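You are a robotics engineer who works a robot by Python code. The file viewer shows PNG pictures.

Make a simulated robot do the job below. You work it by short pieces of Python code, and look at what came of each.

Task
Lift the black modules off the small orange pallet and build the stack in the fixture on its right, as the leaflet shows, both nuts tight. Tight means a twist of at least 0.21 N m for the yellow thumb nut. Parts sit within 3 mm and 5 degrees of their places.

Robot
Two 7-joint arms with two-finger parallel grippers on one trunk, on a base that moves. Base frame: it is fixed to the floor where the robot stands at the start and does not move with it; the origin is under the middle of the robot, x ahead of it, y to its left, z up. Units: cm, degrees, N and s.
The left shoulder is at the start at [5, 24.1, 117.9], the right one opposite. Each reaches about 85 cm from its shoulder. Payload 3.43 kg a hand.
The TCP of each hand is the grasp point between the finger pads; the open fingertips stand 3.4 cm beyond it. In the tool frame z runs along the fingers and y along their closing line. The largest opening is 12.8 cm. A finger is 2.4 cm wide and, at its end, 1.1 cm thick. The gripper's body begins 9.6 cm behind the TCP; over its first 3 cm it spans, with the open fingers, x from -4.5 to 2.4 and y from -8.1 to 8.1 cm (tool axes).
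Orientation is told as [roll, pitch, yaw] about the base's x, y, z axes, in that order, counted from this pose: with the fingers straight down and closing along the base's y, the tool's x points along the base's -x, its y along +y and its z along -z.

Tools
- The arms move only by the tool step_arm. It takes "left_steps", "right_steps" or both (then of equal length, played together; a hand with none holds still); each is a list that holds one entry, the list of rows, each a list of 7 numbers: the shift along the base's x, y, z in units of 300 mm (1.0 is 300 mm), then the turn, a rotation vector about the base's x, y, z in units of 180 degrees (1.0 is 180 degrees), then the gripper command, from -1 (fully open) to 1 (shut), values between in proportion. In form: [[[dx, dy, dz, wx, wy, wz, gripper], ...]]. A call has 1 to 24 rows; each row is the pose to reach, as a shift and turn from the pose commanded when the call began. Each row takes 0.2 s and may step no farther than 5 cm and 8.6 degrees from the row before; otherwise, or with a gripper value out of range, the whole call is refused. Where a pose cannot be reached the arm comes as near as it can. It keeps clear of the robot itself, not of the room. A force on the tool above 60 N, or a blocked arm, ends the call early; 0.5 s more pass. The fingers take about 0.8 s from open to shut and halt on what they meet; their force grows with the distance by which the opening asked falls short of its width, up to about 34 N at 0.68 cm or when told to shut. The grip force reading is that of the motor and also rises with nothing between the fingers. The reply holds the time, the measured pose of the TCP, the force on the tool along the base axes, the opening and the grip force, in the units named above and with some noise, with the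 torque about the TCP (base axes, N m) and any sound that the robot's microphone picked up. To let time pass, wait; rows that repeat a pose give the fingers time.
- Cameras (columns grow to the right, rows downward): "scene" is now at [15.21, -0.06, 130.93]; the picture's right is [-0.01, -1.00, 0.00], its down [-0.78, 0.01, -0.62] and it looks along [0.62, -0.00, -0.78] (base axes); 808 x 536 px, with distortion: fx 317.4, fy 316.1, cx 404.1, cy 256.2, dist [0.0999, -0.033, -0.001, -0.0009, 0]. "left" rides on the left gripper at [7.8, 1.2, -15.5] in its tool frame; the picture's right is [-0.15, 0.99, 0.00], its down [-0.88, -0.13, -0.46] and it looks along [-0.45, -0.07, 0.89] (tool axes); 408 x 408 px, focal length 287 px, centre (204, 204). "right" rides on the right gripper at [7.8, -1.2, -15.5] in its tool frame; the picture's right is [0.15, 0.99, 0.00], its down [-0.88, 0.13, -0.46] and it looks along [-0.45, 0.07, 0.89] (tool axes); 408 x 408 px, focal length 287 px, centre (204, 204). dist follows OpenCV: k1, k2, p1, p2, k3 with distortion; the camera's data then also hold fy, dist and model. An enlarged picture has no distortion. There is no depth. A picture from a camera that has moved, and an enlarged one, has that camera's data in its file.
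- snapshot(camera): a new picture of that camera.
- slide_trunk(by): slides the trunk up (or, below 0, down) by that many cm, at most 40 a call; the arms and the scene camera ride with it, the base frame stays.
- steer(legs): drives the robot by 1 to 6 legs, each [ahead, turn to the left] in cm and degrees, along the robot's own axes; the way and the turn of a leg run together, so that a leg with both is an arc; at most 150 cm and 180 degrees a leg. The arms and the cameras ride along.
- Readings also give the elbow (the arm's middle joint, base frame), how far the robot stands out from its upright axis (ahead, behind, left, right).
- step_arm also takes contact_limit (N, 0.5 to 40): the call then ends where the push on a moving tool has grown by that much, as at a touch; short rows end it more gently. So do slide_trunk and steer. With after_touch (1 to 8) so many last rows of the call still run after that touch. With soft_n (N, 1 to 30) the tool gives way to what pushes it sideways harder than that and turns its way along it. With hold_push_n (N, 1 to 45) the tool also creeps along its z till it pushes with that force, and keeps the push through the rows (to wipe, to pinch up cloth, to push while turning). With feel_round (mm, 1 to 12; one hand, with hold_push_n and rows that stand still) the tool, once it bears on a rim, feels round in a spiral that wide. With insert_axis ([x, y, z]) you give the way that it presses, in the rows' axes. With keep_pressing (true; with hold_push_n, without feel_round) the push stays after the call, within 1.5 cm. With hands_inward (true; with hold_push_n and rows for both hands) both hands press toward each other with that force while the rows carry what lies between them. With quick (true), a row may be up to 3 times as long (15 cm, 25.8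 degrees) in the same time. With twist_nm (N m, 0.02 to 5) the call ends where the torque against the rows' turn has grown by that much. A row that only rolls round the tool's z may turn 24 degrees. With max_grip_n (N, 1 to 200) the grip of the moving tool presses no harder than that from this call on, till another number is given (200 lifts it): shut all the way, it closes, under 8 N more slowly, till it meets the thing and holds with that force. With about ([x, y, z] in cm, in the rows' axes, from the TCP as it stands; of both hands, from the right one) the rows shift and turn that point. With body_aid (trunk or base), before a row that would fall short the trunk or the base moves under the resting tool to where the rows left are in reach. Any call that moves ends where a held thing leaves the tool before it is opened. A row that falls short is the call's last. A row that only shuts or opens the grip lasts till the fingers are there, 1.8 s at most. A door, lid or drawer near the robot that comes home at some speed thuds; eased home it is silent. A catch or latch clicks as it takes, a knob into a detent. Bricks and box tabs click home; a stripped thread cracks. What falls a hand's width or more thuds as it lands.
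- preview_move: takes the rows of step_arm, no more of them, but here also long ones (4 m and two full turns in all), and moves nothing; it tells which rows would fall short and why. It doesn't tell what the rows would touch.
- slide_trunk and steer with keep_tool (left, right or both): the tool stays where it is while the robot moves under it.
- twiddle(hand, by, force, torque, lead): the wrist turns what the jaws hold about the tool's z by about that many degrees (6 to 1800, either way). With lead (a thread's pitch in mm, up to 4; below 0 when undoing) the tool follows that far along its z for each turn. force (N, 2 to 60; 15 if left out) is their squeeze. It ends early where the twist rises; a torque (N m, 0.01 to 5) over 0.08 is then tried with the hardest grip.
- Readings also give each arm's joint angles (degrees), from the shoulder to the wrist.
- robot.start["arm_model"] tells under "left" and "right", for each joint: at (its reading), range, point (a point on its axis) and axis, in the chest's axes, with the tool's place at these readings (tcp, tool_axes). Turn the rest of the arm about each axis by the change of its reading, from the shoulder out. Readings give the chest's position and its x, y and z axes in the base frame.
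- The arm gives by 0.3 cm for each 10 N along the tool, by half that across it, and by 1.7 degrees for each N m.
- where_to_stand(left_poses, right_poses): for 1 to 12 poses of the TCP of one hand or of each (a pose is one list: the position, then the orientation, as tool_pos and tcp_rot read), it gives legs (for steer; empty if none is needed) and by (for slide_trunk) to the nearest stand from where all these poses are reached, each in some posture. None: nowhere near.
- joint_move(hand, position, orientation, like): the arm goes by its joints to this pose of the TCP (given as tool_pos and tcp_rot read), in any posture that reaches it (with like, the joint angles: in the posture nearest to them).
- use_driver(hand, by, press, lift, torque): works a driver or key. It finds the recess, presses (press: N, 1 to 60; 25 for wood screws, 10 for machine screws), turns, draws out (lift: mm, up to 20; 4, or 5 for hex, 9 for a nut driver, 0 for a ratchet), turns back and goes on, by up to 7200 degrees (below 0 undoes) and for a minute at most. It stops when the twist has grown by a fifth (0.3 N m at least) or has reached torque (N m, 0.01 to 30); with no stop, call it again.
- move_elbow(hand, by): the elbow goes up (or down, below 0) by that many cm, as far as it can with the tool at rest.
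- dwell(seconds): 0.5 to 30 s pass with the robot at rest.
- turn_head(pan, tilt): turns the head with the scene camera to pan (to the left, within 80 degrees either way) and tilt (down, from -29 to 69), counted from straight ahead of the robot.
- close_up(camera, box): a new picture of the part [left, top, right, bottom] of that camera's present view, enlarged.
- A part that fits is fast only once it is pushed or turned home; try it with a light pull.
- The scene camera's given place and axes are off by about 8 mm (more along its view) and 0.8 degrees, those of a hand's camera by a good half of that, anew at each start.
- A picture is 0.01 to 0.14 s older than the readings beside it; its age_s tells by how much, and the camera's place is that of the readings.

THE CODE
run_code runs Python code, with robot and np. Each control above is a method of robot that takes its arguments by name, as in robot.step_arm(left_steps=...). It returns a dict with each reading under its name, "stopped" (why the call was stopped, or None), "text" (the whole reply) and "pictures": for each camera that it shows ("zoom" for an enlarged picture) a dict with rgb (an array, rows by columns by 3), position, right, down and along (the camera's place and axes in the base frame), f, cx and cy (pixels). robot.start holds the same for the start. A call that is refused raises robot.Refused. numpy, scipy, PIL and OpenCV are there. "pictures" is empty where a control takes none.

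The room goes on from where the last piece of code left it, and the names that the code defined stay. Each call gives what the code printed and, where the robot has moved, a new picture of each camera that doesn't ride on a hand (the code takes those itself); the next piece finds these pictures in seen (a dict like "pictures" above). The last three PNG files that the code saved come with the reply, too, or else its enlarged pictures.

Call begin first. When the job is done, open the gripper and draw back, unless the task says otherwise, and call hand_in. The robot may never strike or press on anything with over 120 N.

Request:
begin()

```text
The code runs in /workdir/runs/start0.
time_s: 0.0
left_tool_pos: [43.29, 8.16, 116.77]
left_tcp_rot: [0.0, -0.1, 0.1]
left_wrist_force: [0.6, 0.3, -0.6]
left_ft_torque: [0.01, -0.02, 0.02]
left_grip_width: 12.76
left_grip_force: 0.0
left_joint angles: [121.9, 22.7, -92.2, 86.7, 119.1, -101.4, 66.4]
left_elbow: [29.95, 34.48, 133.43]
right_tool_pos: [36.82, -24.3, 126.7]
right_tcp_rot: [0.1, 0.1, -0.1]
right_wrist_force: [-0.7, 0.1, 0.4]
right_ft_torque: [-0.03, 0.03, -0.01]
right_grip_width: 12.79
right_grip_force: 0.0
right_joint angles: [-22.0, 139.9, 57.3, 91.5, 138.3, -106.3, 43.6]
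right_elbow: [15.07, -42.78, 140.57]
trunk travel left (down, up): [-35.0, 5.1]
robot x, y, heading: [-0.21, 0.12, 0.2]
stands out: [47.8, 28.0, 40.3, 50.2]
chest position: [0.06, 0.01, 117.91]
chest axes: [[1.0, 0.0, 0.0], [0.0, 1.0, 0.0], [0.0, 0.0, 1.0]]
head pan, tilt: [-0.4, 51.5]
at 0 s; pictures: scene
```

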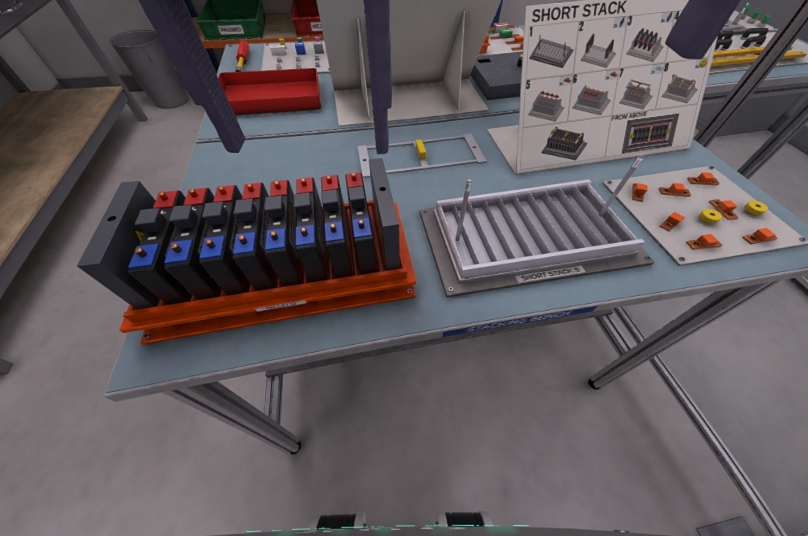

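```python
from PIL import Image
import cv2, time
print(robot.start.keys())
def save(p,name):
    Image.fromarray(np.asarray(p['rgb']).astype(np.uint8)).save(name)
r=robot.close_up(camera='scene',box=[510,0,730,175])
print(r['text']); z=r['pictures']['zoom']; print({k:v for k,v in z.items() if k!='rgb'}, z['rgb'].shape)
save(z,'a.png')
r=robot.close_up(camera='scene',box=[70,140,430,350]); save(r['pictures']['zoom'],'b.png')
r=robot.close_up(camera='scene',box=[410,130,808,310]); save(r['pictures']['zoom'],'c.png')
print(robot.start['arm_model'])
```

```text
dict_keys(['stopped', 'text', 'time_s', 'left_tool_pos', 'left_tcp_rot', 'left_wrist_force', 'left_ft_torque', 'left_grip_width', 'left_grip_force', 'left_joint angles', 'left_elbow', 'right_tool_pos', 'right_tcp_rot', 'right_wrist_force', 'right_ft_torque', 'right_grip_width', 'right_grip_force', 'right_joint angles', 'right_elbow', 'trunk travel left (down, up)', 'robot x, y, heading', 'stands out', 'chest position', 'chest axes', 'head pan, tilt', 'pictures', 'arm_model'])
3.22 times; it has an f, cx and cy of its own
{'position': array([ 1.5210e+01, -6.0000e-02,  1.3093e+02]), 'right': array([-0.0074, -1.    ,  0.    ]), 'down': array([-0.7831,  0.0058, -0.6219]), 'along': array([ 0.6218, -0.0046, -0.7831]), 'f': 1020.7, 'cx': -250.3, 'cy': 783.8, 'age_s': 0.022} (539, 808, 3)
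{'left': {'at': [121.88, 22.74, -92.21, 86.68, 119.06, -101.44, 66.43], 'range': [[-66.0, 170.0], [-23.0, 147.0], [-147.0, 147.0], [2.0, 144.0], [-164.0, 164.0], [-115.0, 115.0], [-172.0, 172.0]], 'point': [[5.0, 17.67, 0.0], [5.0, 24.11, 0.0], [12.28, 27.71, 4.53], [29.98, 34.25, 15.44], [35.27, 26.51, 18.3], [43.29, 8.2, 22.37], [43.3, 8.2, 16.87]], 'axis': [[0.0, -1.0, 0.0], [-0.5281, 0.0, 0.8492], [-0.7832, -0.3865, -0.487], [0.515, 0.0356, -0.8564], [-0.3931, 0.8977, -0.1991], [-0.916, -0.4012, -0.0004], [-0.0007, 0.0005, 1.0]], 'slides': [False, False, False, False, False, False, False], 'tcp': [43.31, 8.19, -1.23], 'tool_axes': [[-1.0, -0.0014, -0.0007], [-0.0014, 1.0, -0.0005], [0.0007, -0.0005, -1.0]]}, 'right': {'at': [-22.04, 139.89, 57.33, 91.5, 138.3, -106.29, 43.59], 'range': [[-66.0, 170.0], [-23.0, 147.0], [-147.0, 147.0], [2.0, 144.0], [-164.0, 164.0], [-115.0, 115.0], [-172.0, 172.0]], 'point': [[5.0, -17.68, 0.0], [5.0, -24.12, 0.0], [7.67, -30.11, 6.59], [15.31, -42.8, 22.58], [22.6, -37.71, 26.71], [36.8, -24.24, 32.45], [36.8, -24.24, 26.95]], 'axis': [[0.0, -1.0, 0.0], [-0.9269, 0.0, 0.3752], [0.287, -0.6442, 0.709], [-0.6497, 0.4129, 0.6382], [0.6961, 0.6604, 0.2814], [0.6882, -0.7255, 0.0002], [0.0008, 0.0006, -1.0]], 'slides': [False, False, False, False, False, False, False], 'tcp': [36.82, -24.22, 8.85], 'tool_axes': [[-1.0, 0.0017, -0.0008], [0.0017, 1.0, 0.0006], [0.0008, 0.0006, -1.0]]}}
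at 0 s; pictures: a.png, b.png, c.png
```

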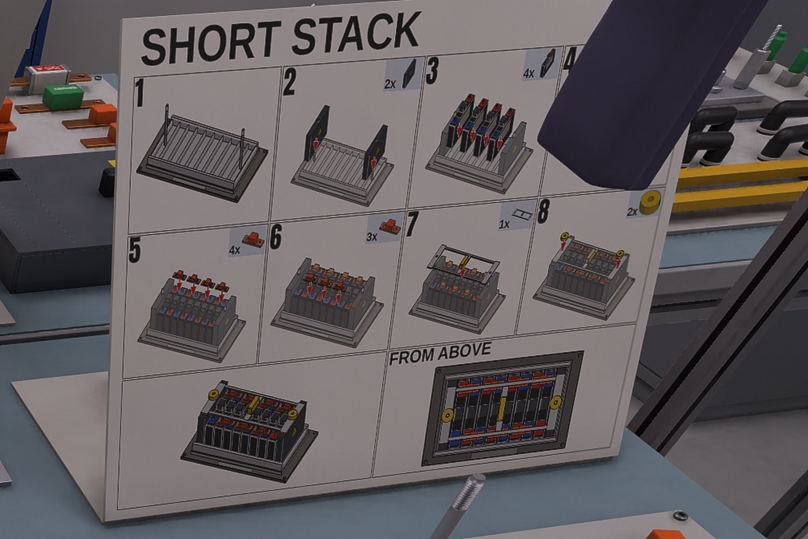

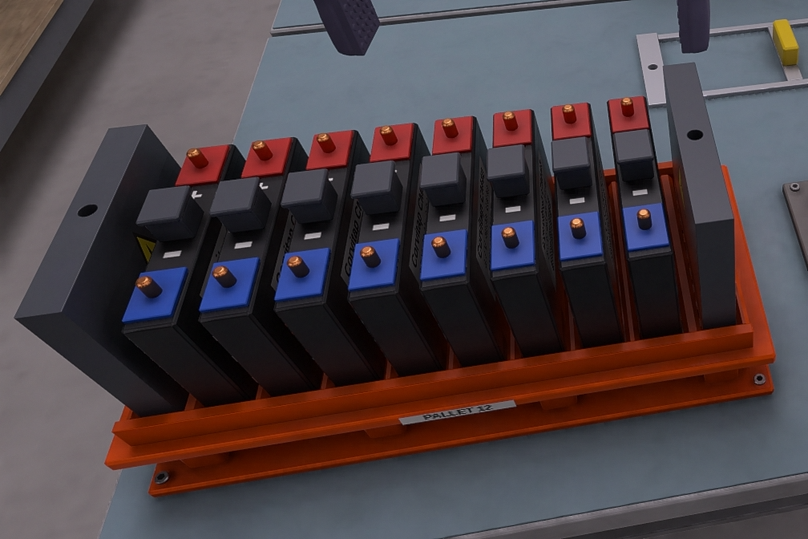

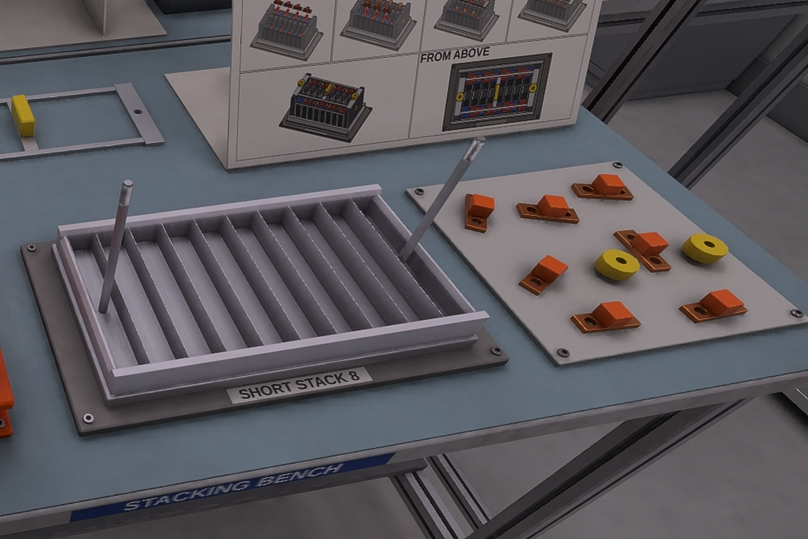

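```python
r=robot.close_up(camera='scene',box=[520,15,655,105]); save(r['pictures']['zoom'],'a.png')
r=robot.close_up(camera='scene',box=[575,85,710,175]); save(r['pictures']['zoom'],'b.png')
l=robot.snapshot(camera='left')['pictures']['left']; rr=robot.snapshot(camera='right')['pictures']['right']
Image.fromarray(np.hstack([l['rgb'],rr['rgb']])).save('c.png')
print({k:v for k,v in l.items() if k!='rgb'});print({k:v for k,v in rr.items() if k!='rgb'})
print({k:v for k,v in robot.start['pictures']['scene'].items() if k!='rgb'})
```

```text
{'position': array([ 35.47,   9.3 , 131.91]), 'right': array([ 0.1447,  0.9894, -0.0013]), 'down': array([ 0.8802, -0.1281,  0.457 ]), 'along': array([ 0.452 , -0.0672, -0.8895]), 'f': 286.9, 'cx': 204.0, 'cy': 204.0, 'age_s': 0.053}
{'position': array([ 28.95, -25.05, 142.09]), 'right': array([-1.437e-01,  9.897e-01, -4.000e-04]), 'down': array([0.8807, 0.1281, 0.456 ]), 'along': array([ 0.4514,  0.0652, -0.89  ]), 'f': 286.9, 'cx': 204.0, 'cy': 204.0, 'age_s': 0.03}
{'position': array([ 1.5210e+01, -6.0000e-02,  1.3093e+02]), 'right': array([-0.0074, -1.    ,  0.    ]), 'down': array([-0.7831,  0.0058, -0.6219]), 'along': array([ 0.6218, -0.0046, -0.7831]), 'f': 317.4, 'cx': 404.1, 'cy': 256.2, 'fy': 316.1, 'dist': array([ 0.0999, -0.033 , -0.001 , -0.0009,  0.    ]), 'model': 'radial', 'age_s': 0.022}
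at 0 s; pictures: a.png, b.png, c.png
```

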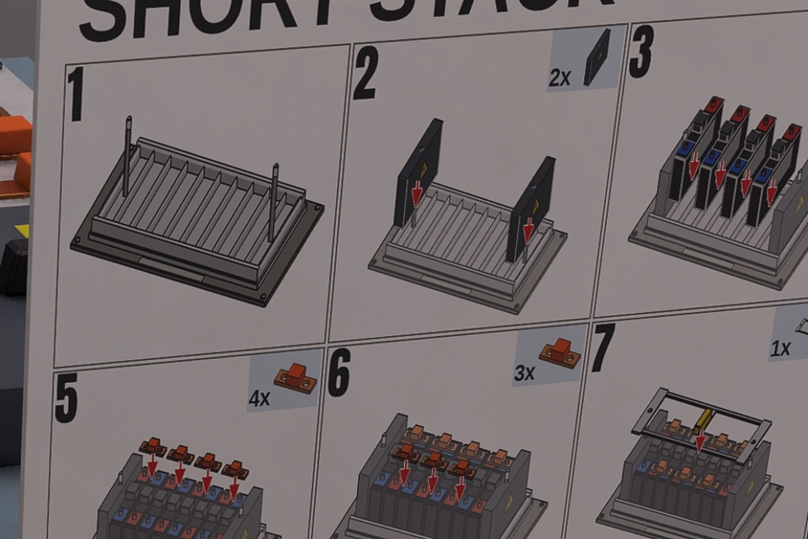

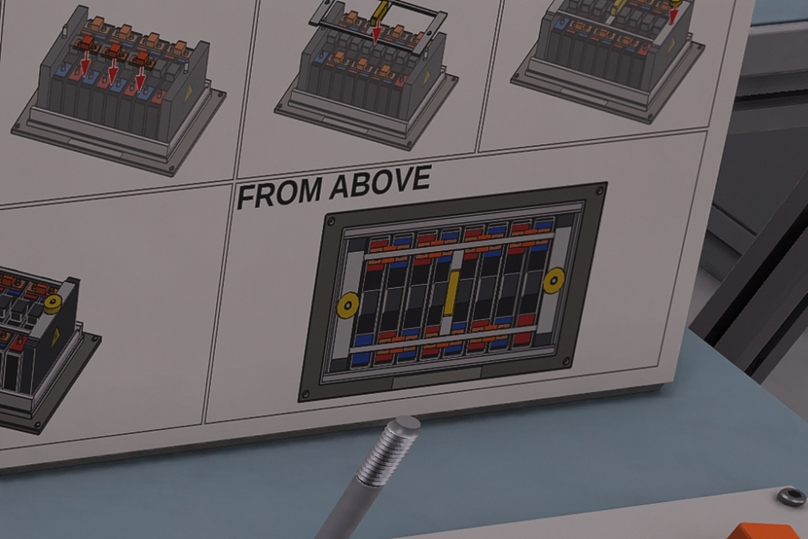

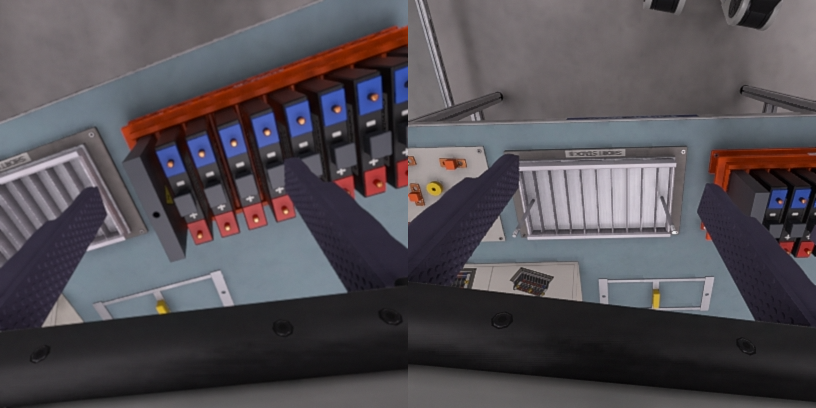

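```python
lib = r'''
import numpy as np, cv2
from PIL import Image, ImageDraw
from scipy.spatial.transform import Rotation as Rot
from scipy.optimize import least_squares
np.set_printoptions(precision=2,suppress=True,linewidth=150)
R0=np.diag([-1.,1,-1])
def rpy2R(rpy): return Rot.from_euler('xyz',rpy,degrees=True).as_matrix()@R0
def R2rpy(R): return Rot.from_matrix(R@R0.T).as_euler('xyz',degrees=True)
def save(p,name):
    a=p['rgb'] if isinstance(p,dict) else p
    Image.fromarray(np.asarray(a).astype(np.uint8)).save(name)
def camR(p): return np.array([p['right'],p['down'],p['along']],float).T
def ray(p,u,v):
    fx=p['f']; fy=p.get('fy',fx)
    if 'dist' in p and p['dist'] is not None:
        K=np.array([[fx,0,p['cx']],[0,fy,p['cy']],[0,0,1.]])
        xy=cv2.undistortPoints(np.array([[[u,v]]],float),K,np.array(p['dist'],float))[0,0]
    else: xy=[(u-p['cx'])/fx,(v-p['cy'])/fy]
    d=camR(p)@np.array([xy[0],xy[1],1.]); return np.array(p['position'],float),d/np.linalg.norm(d)
def proj(p,X):
    X=np.atleast_2d(np.array(X,float)); c=(X-np.array(p['position']))@camR(p)
    fx=p['f']; fy=p.get('fy',fx); x=c[:,0]/c[:,2]; y=c[:,1]/c[:,2]
    if 'dist' in p and p['dist'] is not None:
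        k1,k2,p1,p2,k3=p['dist']; r2=x*x+y*y; s=1+k1*r2+k2*r2*r2+k3*r2**3
        x,y=x*s+2*p1*x*y+p2*(r2+2*x*x), y*s+p1*(r2+2*y*y)+2*p2*x*y
    o=np.c_[fx*x+p['cx'],fy*y+p['cy']]
    return o[0] if len(o)==1 else o
def onz(p,u,v,z):
    o,d=ray(p,u,v); return o+d*(z-o[2])/d[2]
def tri(obs):
    A=np.zeros((3,3)); b=np.zeros(3); rs=[ray(*o) for o in obs]
    for o,d in rs:
        M=np.eye(3)-np.outer(d,d); A+=M; b+=M@o
    X=np.linalg.solve(A,b)
    return X,np.array([np.linalg.norm(np.cross(X-o,d)) for o,d in rs])
'''
open('lib.py','w').write(lib); exec(lib)
S={'last':robot.start,'grip':{'left':-1,'right':-1}}
def upd(r):
    if 'left_tool_pos' in r: S['last']=r
    return r
def pose(h):
    r=S['last']; return np.array(r[h+'_tool_pos'],float), rpy2R(r[h+'_tcp_rot'])
def brief(r,h):
    print(h,'t',r.get('time_s'),'pos',r[h+'_tool_pos'],'rot',r[h+'_tcp_rot'],'F',r[h+'_wrist_force'],'T',r[h+'_ft_torque'],'w',r[h+'_grip_width'],'gf',r[h+'_grip_force'],'stop',r['stopped'], [ (k,r[k]) for k in r if 'sound' in k or 'hear' in k])
def mkrows(dp,rv,g,step=4.0,astep=8.0,ease=True,nmin=1):
    dp=np.array(dp,float); rv=np.array(rv,float)
    n=max(nmin,int(np.ceil(np.linalg.norm(dp)/step-1e-9)),int(np.ceil(np.linalg.norm(rv)/astep-1e-9)))
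    return [list(dp*(i+1)/n/30)+list(rv*(i+1)/n/180)+[g] for i in range(n)]
def rel(h,dp=(0,0,0),rv=(0,0,0),g=None,step=4.0,astep=8.0,hold=0,quiet=False,nmin=1,**kw):
    if g is None: g=S['grip'][h]
    S['grip'][h]=g
    dp=np.array(dp,float); rv=np.array(rv,float)
    n=max(nmin,int(np.ceil(np.linalg.norm(dp)/step-1e-9)),int(np.ceil(np.linalg.norm(rv)/astep-1e-9)))
    k=int(np.ceil((n+hold)/24))
    for j in range(k):
        rows=mkrows(dp/k,rv/k,g,step,astep,nmin=int(np.ceil(nmin/k)))
        if j==k-1: rows+= [rows[-1]]*min(hold,24-len(rows))
        rows=[[float(x) for x in row] for row in rows]
        r=upd(robot.step_arm(**{h+'_steps':[rows]},**kw))
        if r['stopped']: break
    if not quiet or r['stopped']: brief(r,h)
    return r
def goto(h,pos=None,rpy=None,R=None,**kw):
    p,Rc=pose(h)
    dp=np.zeros(3) if pos is None else np.array(pos,float)-p
    if rpy is not None: R=rpy2R(rpy)
    rv=np.zeros(3) if R is None else Rot.from_matrix(R@Rc.T).as_rotvec(degrees=True)
    return rel(h,dp,rv,**kw)
def snap(c): 
    r=robot.snapshot(camera=c); return r['pictures'][c]
def zoom(c,box): return robot.close_up(camera=c,box=[int(b) for b in box])['pictures']['zoom']
sc0=robot.start['pictures']['scene']; l0=l; r0=rr
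print('rodL top',tri([(sc0,469,181),(r0,675-408,231)]))
print('rodR top',tri([(sc0,640,158),(r0,518-408,235)]))
print('fix corner near-left',tri([(sc0,450,289),(r0,683-408,152),(l0,91,135)]))
print('plate hole',tri([(sc0,381,190),(l0,156,214)]))
print('frame hole L',tri([(sc0,364,164),(r0,707-408,294)]))
r=rel('right',(-3,-14,0))
print(r['text'])
```

```text
rodL top (array([ 54.1 , -10.27,  99.99]), array([0.18, 0.18]))
rodR top (array([ 58.97, -37.27,  99.86]), array([0.2, 0.2]))
fix corner near-left (array([43.34, -8.72, 87.44]), array([1.07, 0.21, 0.9 ]))
plate hole (array([ 50.3 ,   2.15, 102.47]), array([0.93, 0.93]))
frame hole L (array([83.08,  9.42, 82.65]), array([0.01, 0.01]))
right t 1.3 pos [33.89, -38.3, 126.76] rot [0.4, -0.1, -0.1] F [0.9, -0.2, -0.1] T [-0.01, 0.01, 0.0] w 12.79 gf 0.0 stop None []
time_s: 1.3
left_tool_pos: [43.31, 8.16, 116.76]
left_tcp_rot: [-0.1, -0.1, 0.1]
left_wrist_force: [0.4, -0.2, 0.4]
left_ft_torque: [0.02, -0.02, 0.0]
left_grip_width: 12.76
left_grip_force: 0.0
left_joint angles: [121.9, 22.7, -92.2, 86.6, 119.1, -101.5, 66.4]
left_elbow: [30.08, 34.08, 133.48]
right_tool_pos: [33.89, -38.3, 126.76]
right_tcp_rot: [0.4, -0.1, -0.1]
right_wrist_force: [0.9, -0.2, -0.1]
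right_ft_torque: [-0.01, 0.01, 0.0]
right_grip_width: 12.79
right_grip_force: 0.0
right_joint angles: [-7.7, 125.7, 40.9, 90.5, 130.1, -114.7, 25.5]
right_elbow: [9.21, -48.38, 136.58]
right joints allow a turn about the tool's z of: [160.0, -190.0]
trunk travel left (down, up): [-35.0, 5.1]
robot x, y, heading: [-0.21, 0.12, 0.2]
stands out: [47.8, 28.0, 40.3, 55.6]
chest position: [-0.08, -0.12, 117.76]
chest axes: [[1.0, 0.0, -0.0002], [0.0, 1.0, 0.0], [0.0002, 0.0, 1.0]]
head pan, tilt: [-0.4, 51.6]
at 1 s; pictures: scene
```

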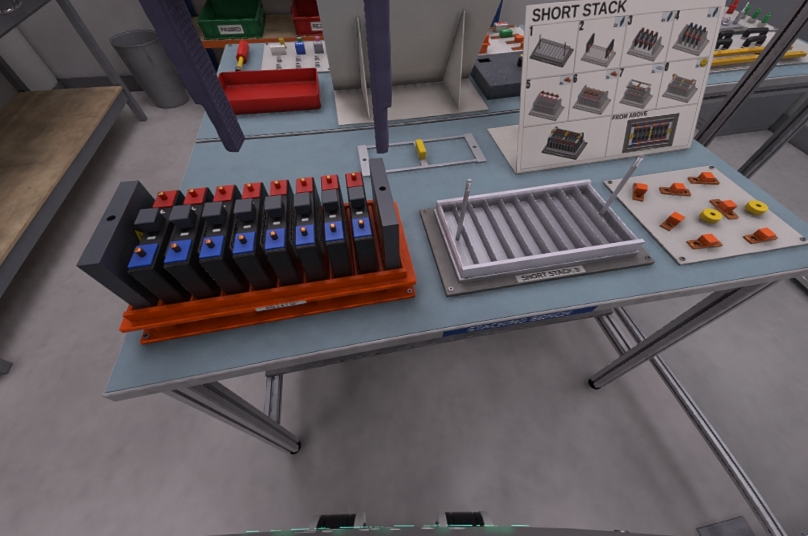

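```python
save(zoom('scene',[595,0,730,90]),'a.png')
save(zoom('scene',[515,65,650,155]),'b.png')
save(zoom('scene',[590,50,725,140]),'c.png')
```

```text
at 1 s; pictures: a.png, b.png, c.png
```

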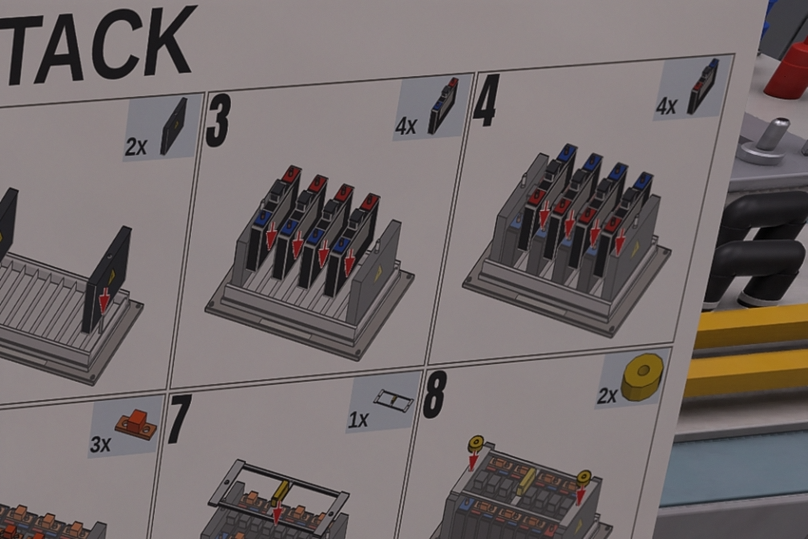

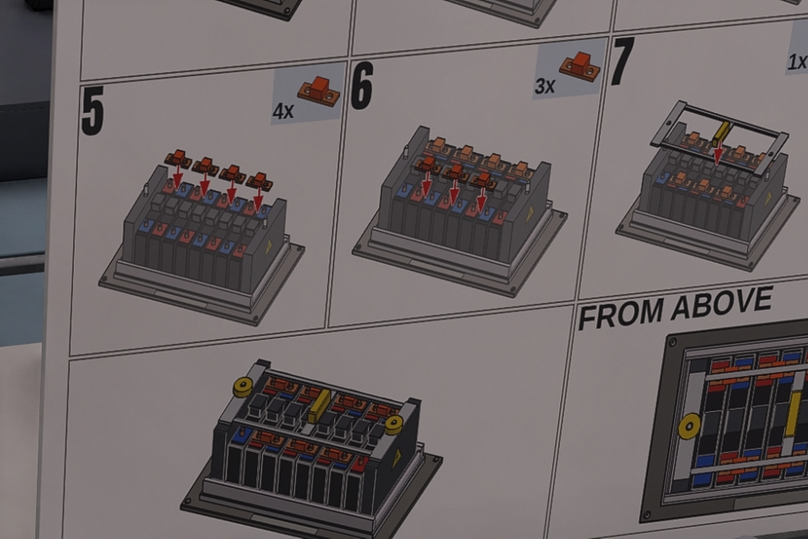

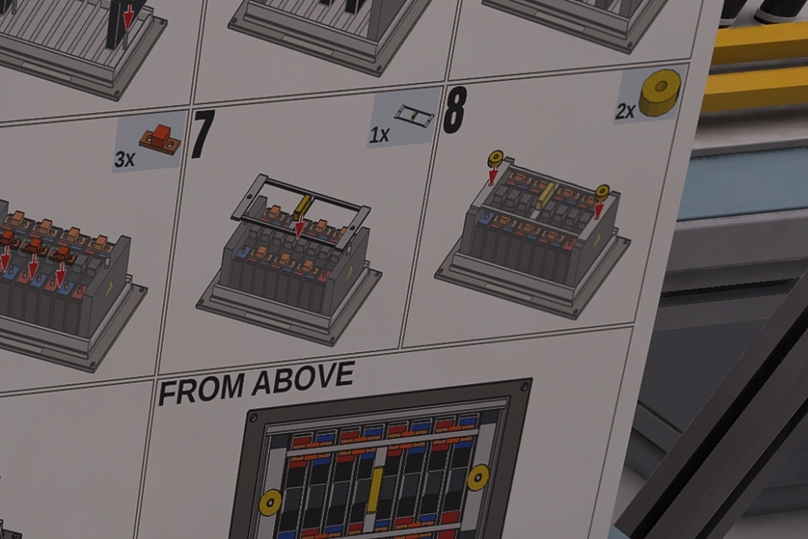

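```python
print('table edge',tri([(sc0,560,318),(r0,590-408,118)]))
for n,(u,v) in dict(tl=(107,395),tr=(800,273),fh=(421,157),frL=(364,164),frR=(476,149),leafL=(518,172),leafR=(690,147),fixNL=(450,289),fixNR=(650,260),fixFL=(424,212),matNL=(682,259),matNR=(803,239),matFL=(609,182),matFR=(711,168),palNL=(145,336),palNR=(409,291)).items():
    print(n,onz(sc0,u,v,83),onz(sc0,u,v,85))
print('fix NL',tri([(sc0,450,289),(r0,683-408,152)]),tri([(sc0,450,289),(l0,91,135)]))
print('frame R',tri([(sc0,476,149),(r0,603-408,294)]))
a=zoom('left',[100,60,308,268]); save(a,'a.png')
print(robot.where_to_stand(left_poses=[[43,36,101,0,0,10],[59,-37,101,0,0,10],[59,-37,116,0,0,10],[43,36,116,0,0,10]])['text'])
```

```text
table edge (array([ 41.41, -27.78,  79.66]), array([0.47, 0.47]))
tl [29.26 40.29 83.  ] [28.68 38.61 85.  ]
tr [ 48.94 -68.79  83.  ] [ 47.54 -65.93  85.  ]
fh [85.46 -4.87 83.  ] [82.52 -4.67 85.  ]
frL [82.6   9.36 83.  ] [79.79  8.97 85.  ]
frR [ 88.63 -19.19  83.  ] [ 85.56 -18.4   85.  ]
leafL [ 78.86 -27.78  83.  ] [ 76.2  -26.62  85.  ]
leafR [ 87.03 -70.83  83.  ] [ 84.03 -67.88  85.  ]
fixNL [45.73 -8.44 83.  ] [44.46 -8.09 85.  ]
fixNR [ 52.   -45.36  83.  ] [ 50.47 -43.47  85.  ]
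fixFL [65.49 -4.74 83.  ] [63.39 -4.54 85.  ]
matNL [ 52.19 -50.95  83.  ] [ 50.65 -48.83  85.  ]
matNR [ 56.74 -75.06  83.  ] [ 55.   -71.93  85.  ]
matFL [ 74.45 -46.97  83.  ] [ 71.97 -45.01  85.  ]
matFR [ 78.59 -70.95  83.  ] [ 75.94 -67.99  85.  ]
palNL [37.78 39.61 83.  ] [36.84 37.95 85.  ]
palNR [45.36 -1.15 83.  ] [44.1  -1.11 85.  ]
fix NL (array([44.08, -8.15, 85.28]), array([0.21, 0.21])) (array([42.96, -8.32, 88.41]), array([0.95, 0.95]))
frame R (array([ 86.41, -18.96,  84.01]), array([0.47, 0.47]))
legs: [[0.0, -53.1], [37.5, 0.0], [0.0, 53.1]]
by: 0.0
at 1 s; pictures: scene, a.png
```

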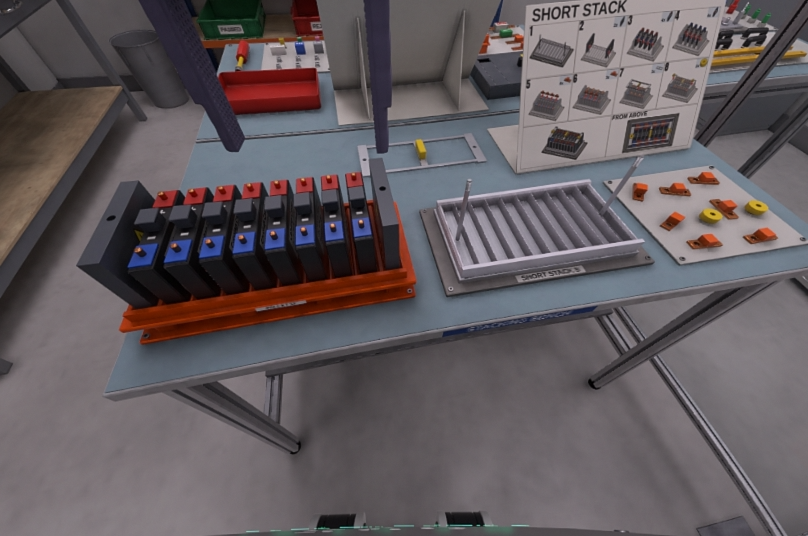

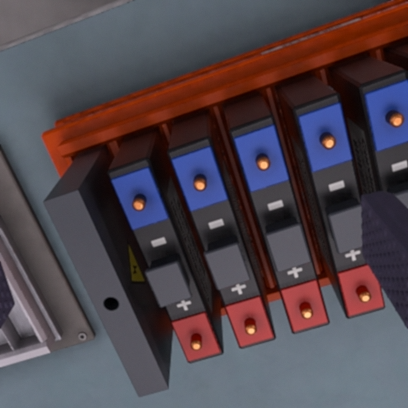

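```python
goto('right',[36,-36,120],[0,0,0])
r=rel('right',(0,0,0),(0,0,130),astep=20)
p=snap('right'); save(p,'a.png'); pb1=p
print(r['text'])
```

```text
right t 2.2 pos [35.79, -36.03, 119.99] rot [-0.3, 0.2, -0.1] F [-0.7, 0.2, 1.4] T [-0.01, -0.01, 0.0] w 12.79 gf 0.1 stop None []
right t 4.1 pos [35.77, -35.99, 119.97] rot [-0.2, 0.0, 130.1] F [0.2, 0.3, 0.6] T [-0.01, 0.05, -0.03] w 12.79 gf 0.1 stop None []
time_s: 4.1
left_tool_pos: [43.29, 8.15, 116.78]
left_tcp_rot: [0.0, -0.1, 0.1]
left_wrist_force: [0.2, -0.1, -0.3]
left_ft_torque: [0.02, 0.02, -0.03]
left_grip_width: 12.76
left_grip_force: 0.0
left_joint angles: [122.0, 22.7, -92.2, 86.5, 119.1, -101.6, 66.4]
left_elbow: [30.08, 34.08, 133.48]
right_tool_pos: [35.77, -35.99, 119.97]
right_tcp_rot: [-0.2, 0.0, 130.1]
right_wrist_force: [0.2, 0.3, 0.6]
right_ft_torque: [-0.01, 0.05, -0.03]
right_grip_width: 12.79
right_grip_force: 0.1
right_joint angles: [-18.0, 119.8, 47.9, 101.0, 124.8, -107.6, -96.4]
right_elbow: [11.4, -50.35, 133.48]
right joints allow a turn about the tool's z of: [290.0, -80.0]
trunk travel left (down, up): [-35.0, 5.1]
robot x, y, heading: [-0.21, 0.12, 0.2]
stands out: [47.8, 28.0, 40.3, 57.4]
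chest position: [0.01, 0.03, 117.84]
chest axes: [[1.0, 0.0, 0.0], [0.0, 1.0, 0.0], [0.0, 0.0, 1.0]]
head pan, tilt: [-0.4, 51.5]
at 4 s; pictures: scene, a.png
```

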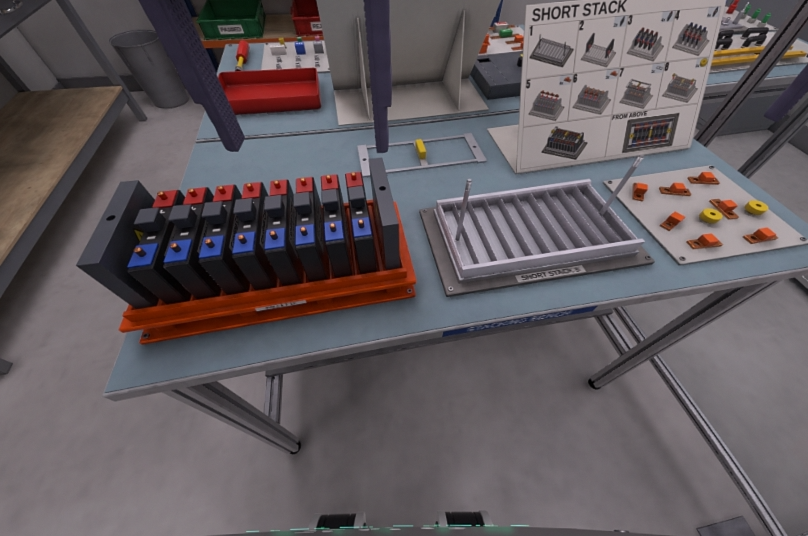

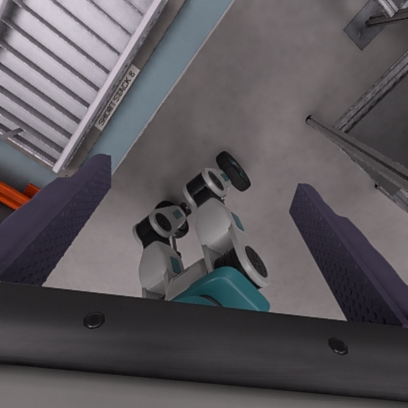

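```python
p0,Rc=pose('right')
Rn=Rot.from_rotvec(Rc[:,1]*-28,degrees=True).as_matrix()@Rc
print(Rn[:,2])
rows=mkrows([0,0,-6],Rc[:,1]*-28,-1)
print(robot.preview_move(right_steps=[rows])['text'])
```

```text
[-0.3   0.36 -0.88]
every row is in reach
at 4 s; pictures: scene
```

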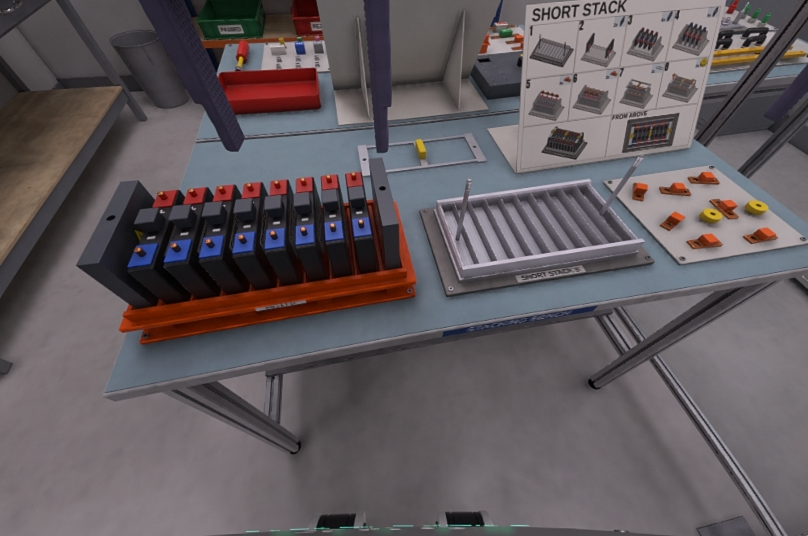

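```python
rel('right',[0,0,-6],Rc[:,1]*-28); pb2=snap('right')
rel('right',[0,8,-6]); pb3=snap('right')
save(np.hstack([pb2['rgb'],pb3['rgb']]),'a.png')
```

```text
right t 5.4 pos [35.98, -36.02, 114.02] rot [-0.2, -28.0, 130.2] F [0.5, -0.9, -0.3] T [0.02, 0.01, 0.01] w 12.79 gf 0.1 stop None []
right t 6.6 pos [35.81, -27.95, 107.82] rot [-0.2, -27.8, 130.2] F [-0.7, 0.7, 0.1] T [0.04, -0.05, -0.02] w 12.79 gf 0.1 stop None []
at 7 s; pictures: scene, a.png
```

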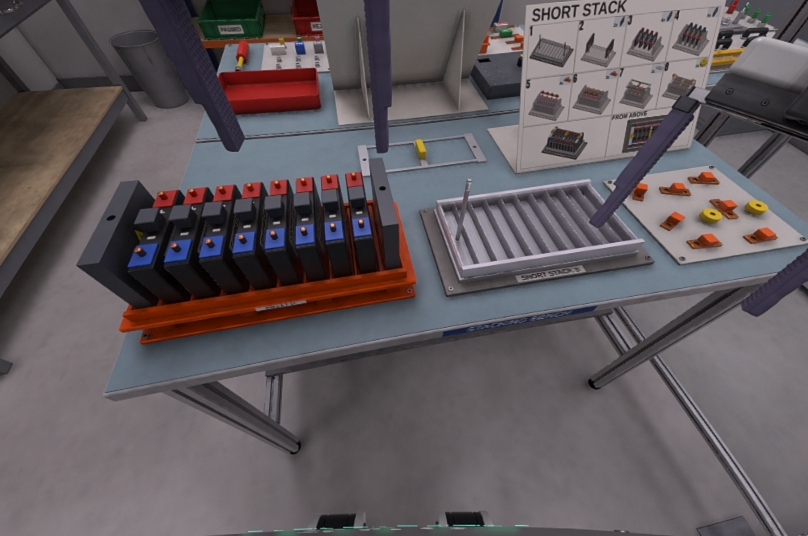

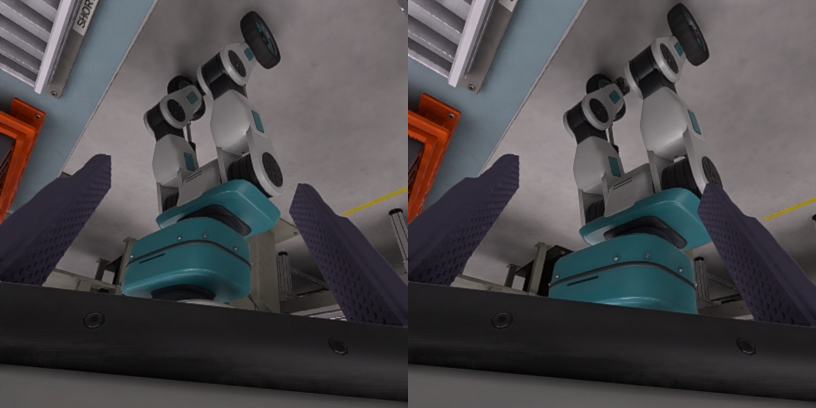

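```python
for n,a,b in [('screw1',(179,238),(616-408,252)),('screw2',(205,235),(648-408,253)),('slot',(148,258),(588-408,280)),('hip corner',(157,221),(580-408,233)),('knee R',(212,72),(650-408,66)),('knee L',(155,120),(578-408,120)),('pelvis vent',(200,178),(628-408,178))]:
    print(n,tri([(pb2,*a),(pb3,*b)]))
print('knee',tri([(sc0,465,520),(pb3,650-408,66)]))
AM=robot.start['arm_model']
def fk(h,q):
    m=AM[h]; T=np.eye(4); pts=[]
    for i in range(7):
        a=np.array(m['axis'][i]);a=a/np.linalg.norm(a); p=np.array(m['point'][i])
        pts.append(T[:3,:3]@p+T[:3,3])
        Ri=Rot.from_rotvec(a*np.radians(q[i]-m['at'][i])).as_matrix()
        Ti=np.eye(4);Ti[:3,:3]=Ri;Ti[:3,3]=p-Ri@p; T=T@Ti
    return T[:3,:3]@np.array(m['tcp'])+T[:3,3], T[:3,:3]@np.array(m['tool_axes']).T, pts
r=S['last']; P,R_,pts=fk('right',r['right_joint angles']); print(P+r['chest position'],R2rpy(R_),r['right_tool_pos'],r['right_tcp_rot'])
for e in [2,10,20,30]:
    q=list(AM['right']['at']);q[3]=e;_,_,pts=fk('right',q);print(e,np.linalg.norm(pts[5]-pts[1]))
```

```text
screw1 (array([12.47, -5.92, 96.17]), array([0.44, 0.44]))
screw2 (array([ 11.86, -12.51,  97.61]), array([0.15, 0.15]))
slot (array([ 20.68,  -8.74, 104.47]), array([0.47, 0.47]))
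hip corner (array([ 5.34, 13.72, 81.9 ]), array([0.16, 0.16]))
knee R (array([ 21.95, -20.58,  64.75]), array([0.17, 0.17]))
knee L (array([18.41,  5.43, 56.46]), array([0.03, 0.03]))
pelvis vent (array([ 2.61,  0.64, 69.53]), array([0.79, 0.79]))
knee (array([ 14.06, -13.31,  45.26]), array([1.36, 1.36]))
[ 35.89 -27.95 108.02] [ -0.2  -27.75 130.15] [35.81, -27.95, 107.82] [-0.2, -27.8, 130.2]
2 61.057211182542915
10 61.11328994130757
20 60.764914039361265
30 59.954208519531676
at 7 s; pictures: none, as the robot has not moved
```

```python
rel('right',[0,-8,12],Rc[:,1]*28)
rel('right',(0,0,0),(0,0,-130),astep=20)
def prev(h,wps):
    p0,Rc=pose(h); rows=[]
    for pos,rpy in wps:
        rv=Rot.from_matrix(rpy2R(rpy)@Rc.T).as_rotvec(degrees=True)
        rows.append([float(x) for x in list((np.array(pos)-p0)/30)+list(rv/180)+[S['grip'][h]]])
    return robot.preview_move(**{h+'_steps':[rows]})['text'].replace('\n',' | ')
for x in [37]:
  for y in [-5,-12,-18,-24]:
    for z in [102,118]:
      for yaw in [0,90,-90]:
        print(x,y,z,yaw,prev('left',[([x,8,z],[0,0,yaw]),([x,y,z],[0,0,yaw])])[:230])
```

```text
right t 8.0 pos [35.93, -35.82, 120.1] rot [-0.5, 0.1, 130.0] F [-0.3, 0.5, -0.8] T [-0.01, 0.0, -0.01] w 12.79 gf 0.1 stop None []
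right t 9.9 pos [35.93, -36.03, 119.93] rot [-0.4, 0.1, -0.5] F [0.7, 0.3, 0.1] T [-0.03, -0.02, 0.01] w 12.79 gf 0.0 stop None []
37 -5 102 0 every row is in reach
37 -5 102 90 every row is in reach
37 -5 102 -90 every row is in reach
37 -5 118 0 every row is in reach
37 -5 118 90 every row is in reach
37 -5 118 -90 every row is in reach
37 -12 102 0 every row is in reach
37 -12 102 90 every row is in reach
37 -12 102 -90 every row is in reach
37 -12 118 0 every row is in reach
37 -12 118 90 every row is in reach
37 -12 118 -90 every row is in reach
37 -18 102 0 left hand would fall short: row 2 (row 2: the arm would meet the robot's body; short by 1.6 cm and 0.0 degrees; no clear posture reaches the last pose from here; it does with the tool turned by [-15.0, 0.0, 0.0] degrees about the 
37 -18 102 90 left hand would fall short: row 2 (row 2: the arm would meet the robot's body; short by 3.2 cm and 0.0 degrees; no clear posture reaches the last pose from here; it does with the tool turned by [-11.0, -11.0, 0.0] degrees about th
37 -18 102 -90 left hand would fall short: row 2 (row 2: the arm would meet the robot's body; short by 1.1 cm and 0.0 degrees; no clear posture reaches the last pose from here; it does with the tool turned by [-11.0, -11.0, 0.0] degrees about th
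37 -18 118 0 left hand would fall short: row 2 (row 2: the arm would meet the robot's body; short by 4.4 cm and 0.0 degrees; no clear posture reaches the last pose from here; it does with the tool turned by [-15.0, 0.0, 0.0] degrees about the 
37 -18 118 90 left hand would fall short: row 2 (row 2: the arm would meet the robot's body; short by 5.3 cm and 0.0 degrees; no clear posture reaches the last pose from here; it does with the tool turned by [-11.0, -11.0, 0.0] degrees about th
37 -18 118 -90 left hand would fall short: row 2 (row 2: the arm would meet the robot's body; short by 4.3 cm and 0.0 degrees; no clear posture reaches the last pose from here; it does with the tool turned by [-11.0, -11.0, 0.0] degrees about th
37 -24 102 0 left hand would fall short: row 2 (row 2: the arm would meet the robot's body; short by 7.6 cm and 0.0 degrees; no clear posture reaches the last pose from here; it does with the tool turned by [-30.0, 0.0, 0.0] degrees about the 
37 -24 102 90 left hand would fall short: row 2 (row 2: the arm would meet the robot's body; short by 9.1 cm and 0.0 degrees; no clear posture reaches the last pose from here; it does with the tool turned by [-21.0, -21.0, 0.0] degrees about th
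37 -24 102 -90 left hand would fall short: row 2 (row 2: the arm would meet the robot's body; short by 7.1 cm and 0.0 degrees; no clear posture reaches the last pose from here; it does with the tool turned by [-21.0, -21.0, 0.0] degrees about th
37 -24 118 0 left hand would fall short: row 2 (row 2: the arm would meet the robot's body; short by 10.4 cm and 0.0 degrees; no clear posture reaches the last pose from here; it does with the tool turned by [-30.0, 0.0, 0.0] degrees about the
37 -24 118 90 left hand would fall short: row 2 (row 2: the arm would meet the robot's body; short by 11.3 cm and 0.0 degrees; no clear posture reaches the last pose from here; it does with the tool turned by [-30.0, 0.0, 0.0] degrees about the
37 -24 118 -90 left hand would fall short: row 2 (row 2: the arm would meet the robot's body; short by 10.3 cm and 0.0 degrees; no clear posture reaches the last pose from here; it does with the tool turned by [-30.0, 0.0, 0.0] degrees about the
at 10 s; pictures: scene
```

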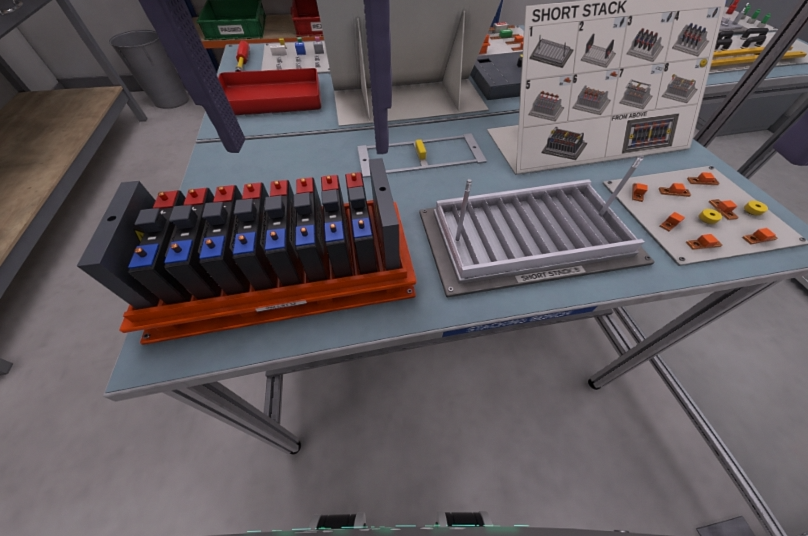

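```python
upd(robot.turn_head(pan=-75,tilt=45)); a=snap('scene'); save(a,'a.png')
upd(robot.turn_head(pan=70,tilt=45)); a=snap('scene'); save(a,'b.png')
r=upd(robot.turn_head(pan=0,tilt=52))
```

```text
at 16 s; pictures: scene, a.png, b.png
```

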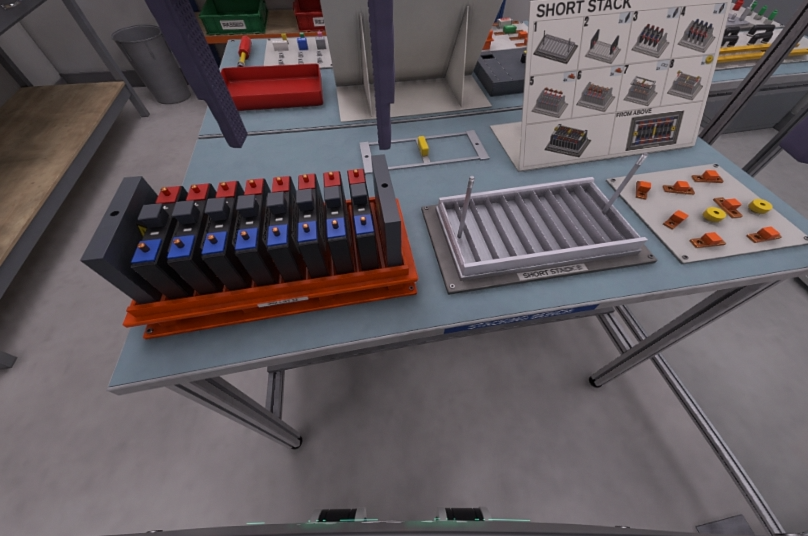

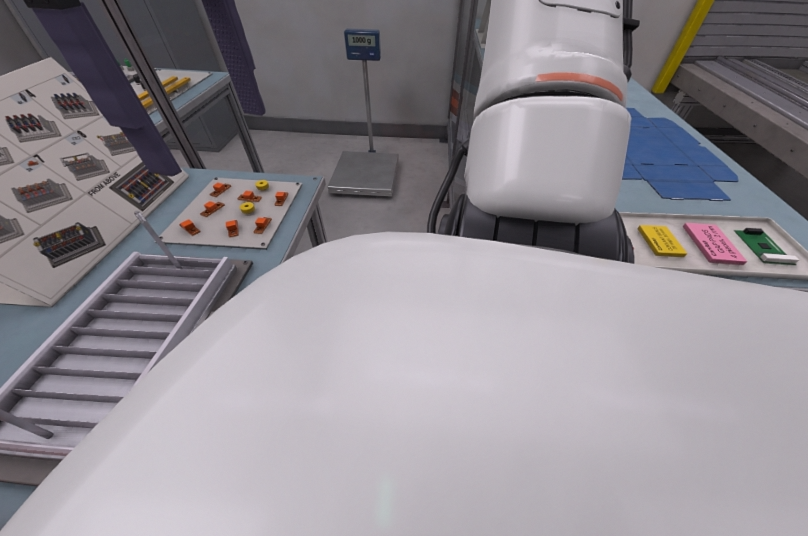

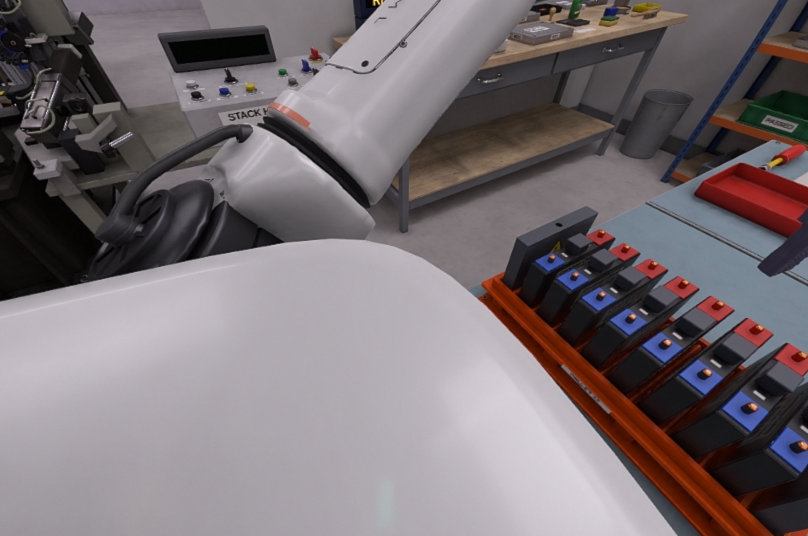

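```python
print(onz(pb1,308,118,0),onz(pb1,378,185,0),onz(pb1,360,30,0))
print(onz(sc0,594,383,0),onz(sc0,297,447,0),onz(sc0,725,525,0),onz(sc0,780,533,0))
rel('right',(0,0,0),(0,0,-100),astep=20); pa=snap('right')
rel('right',(-8,-6,0),(0,0,-35),astep=20); pb=snap('right')
save(np.hstack([pa['rgb'],pb['rgb']]),'a.png')
```

```text
[ -7.95 -59.66   0.  ] [-60.15 -68.41   0.  ] [  7.84 -94.02   0.  ]
[ 55.47 -74.1    0.  ] [34.44 36.94  0.  ] [ 14.46 -96.85   0.  ] [  12.11 -112.48    0.  ]
right t 17.7 pos [35.95, -35.99, 119.98] rot [-0.5, 0.0, -100.1] F [0.9, -0.7, 0.3] T [0.03, 0.01, -0.03] w 12.79 gf 0.0 stop None []
Traceback (most recent call last):
  File "code12", line 5, in <module>
    rel('right',(-8,-6,0),(0,0,-35),astep=20); pb=snap('right')
    ~~~^^^^^^^^^^^^^^^^^^^^^^^^^^^^^^^^^^^^^^
  File "code3", line 62, in rel
    r=upd(robot.step_arm(**{h+'_steps':[rows]},**kw))
          ~~~~~~~~~~~~~~^^^^^^^^^^^^^^^^^^^^^^^^^^^^
Refused: row 1 steps farther than a row can; nothing moved
at 18 s; pictures: scene
```

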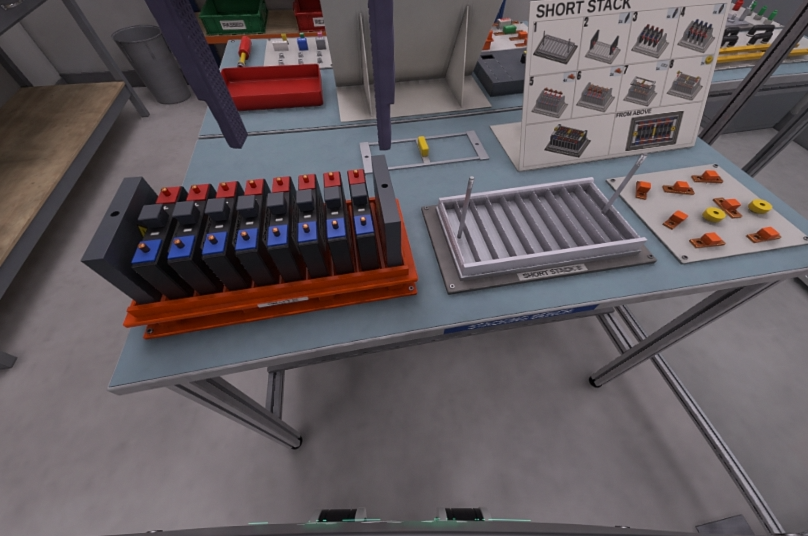

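```python
rel('right',(0,0,0),(0,0,-40),astep=20); pb=snap('right')
save(np.hstack([pa['rgb'],pb['rgb']]),'a.png')
```

```text
right t 18.5 pos [35.95, -36.01, 119.93] rot [-0.6, -0.1, -140.3] F [0.0, -0.8, 0.2] T [-0.04, 0.04, 0.01] w 12.79 gf 0.1 stop None []
at 18 s; pictures: scene, a.png
```

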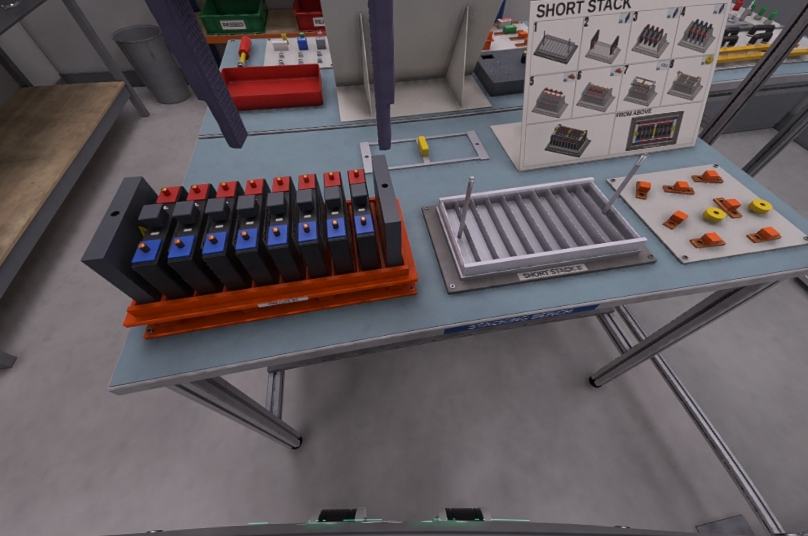

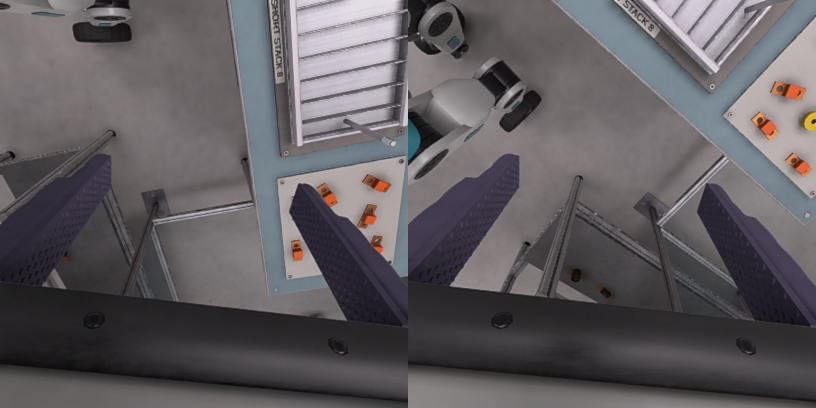

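```python
p0,Rc=pose('right')
print(robot.preview_move(right_steps=[mkrows([-5,-5,0],Rc[:,1]*-25,-1)])['text'])
rel('right',[-5,-5,0],Rc[:,1]*-25); pc=snap('right')
rel('right',[0,-12,-3]); pd=snap('right')
save(np.hstack([pc['rgb'],pd['rgb']]),'a.png')
```

```text
every row is in reach
right t 19.9 pos [30.83, -40.92, 120.0] rot [-0.7, -25.2, -139.7] F [0.6, -0.3, 1.1] T [0.03, 0.02, 0.03] w 12.79 gf 0.1 stop None []
right t 21.1 pos [30.91, -53.02, 116.98] rot [-0.9, -24.9, -139.6] F [0.4, -0.8, 0.2] T [-0.04, 0.02, 0.01] w 12.79 gf 0.1 stop None []
at 21 s; pictures: scene, a.png
```

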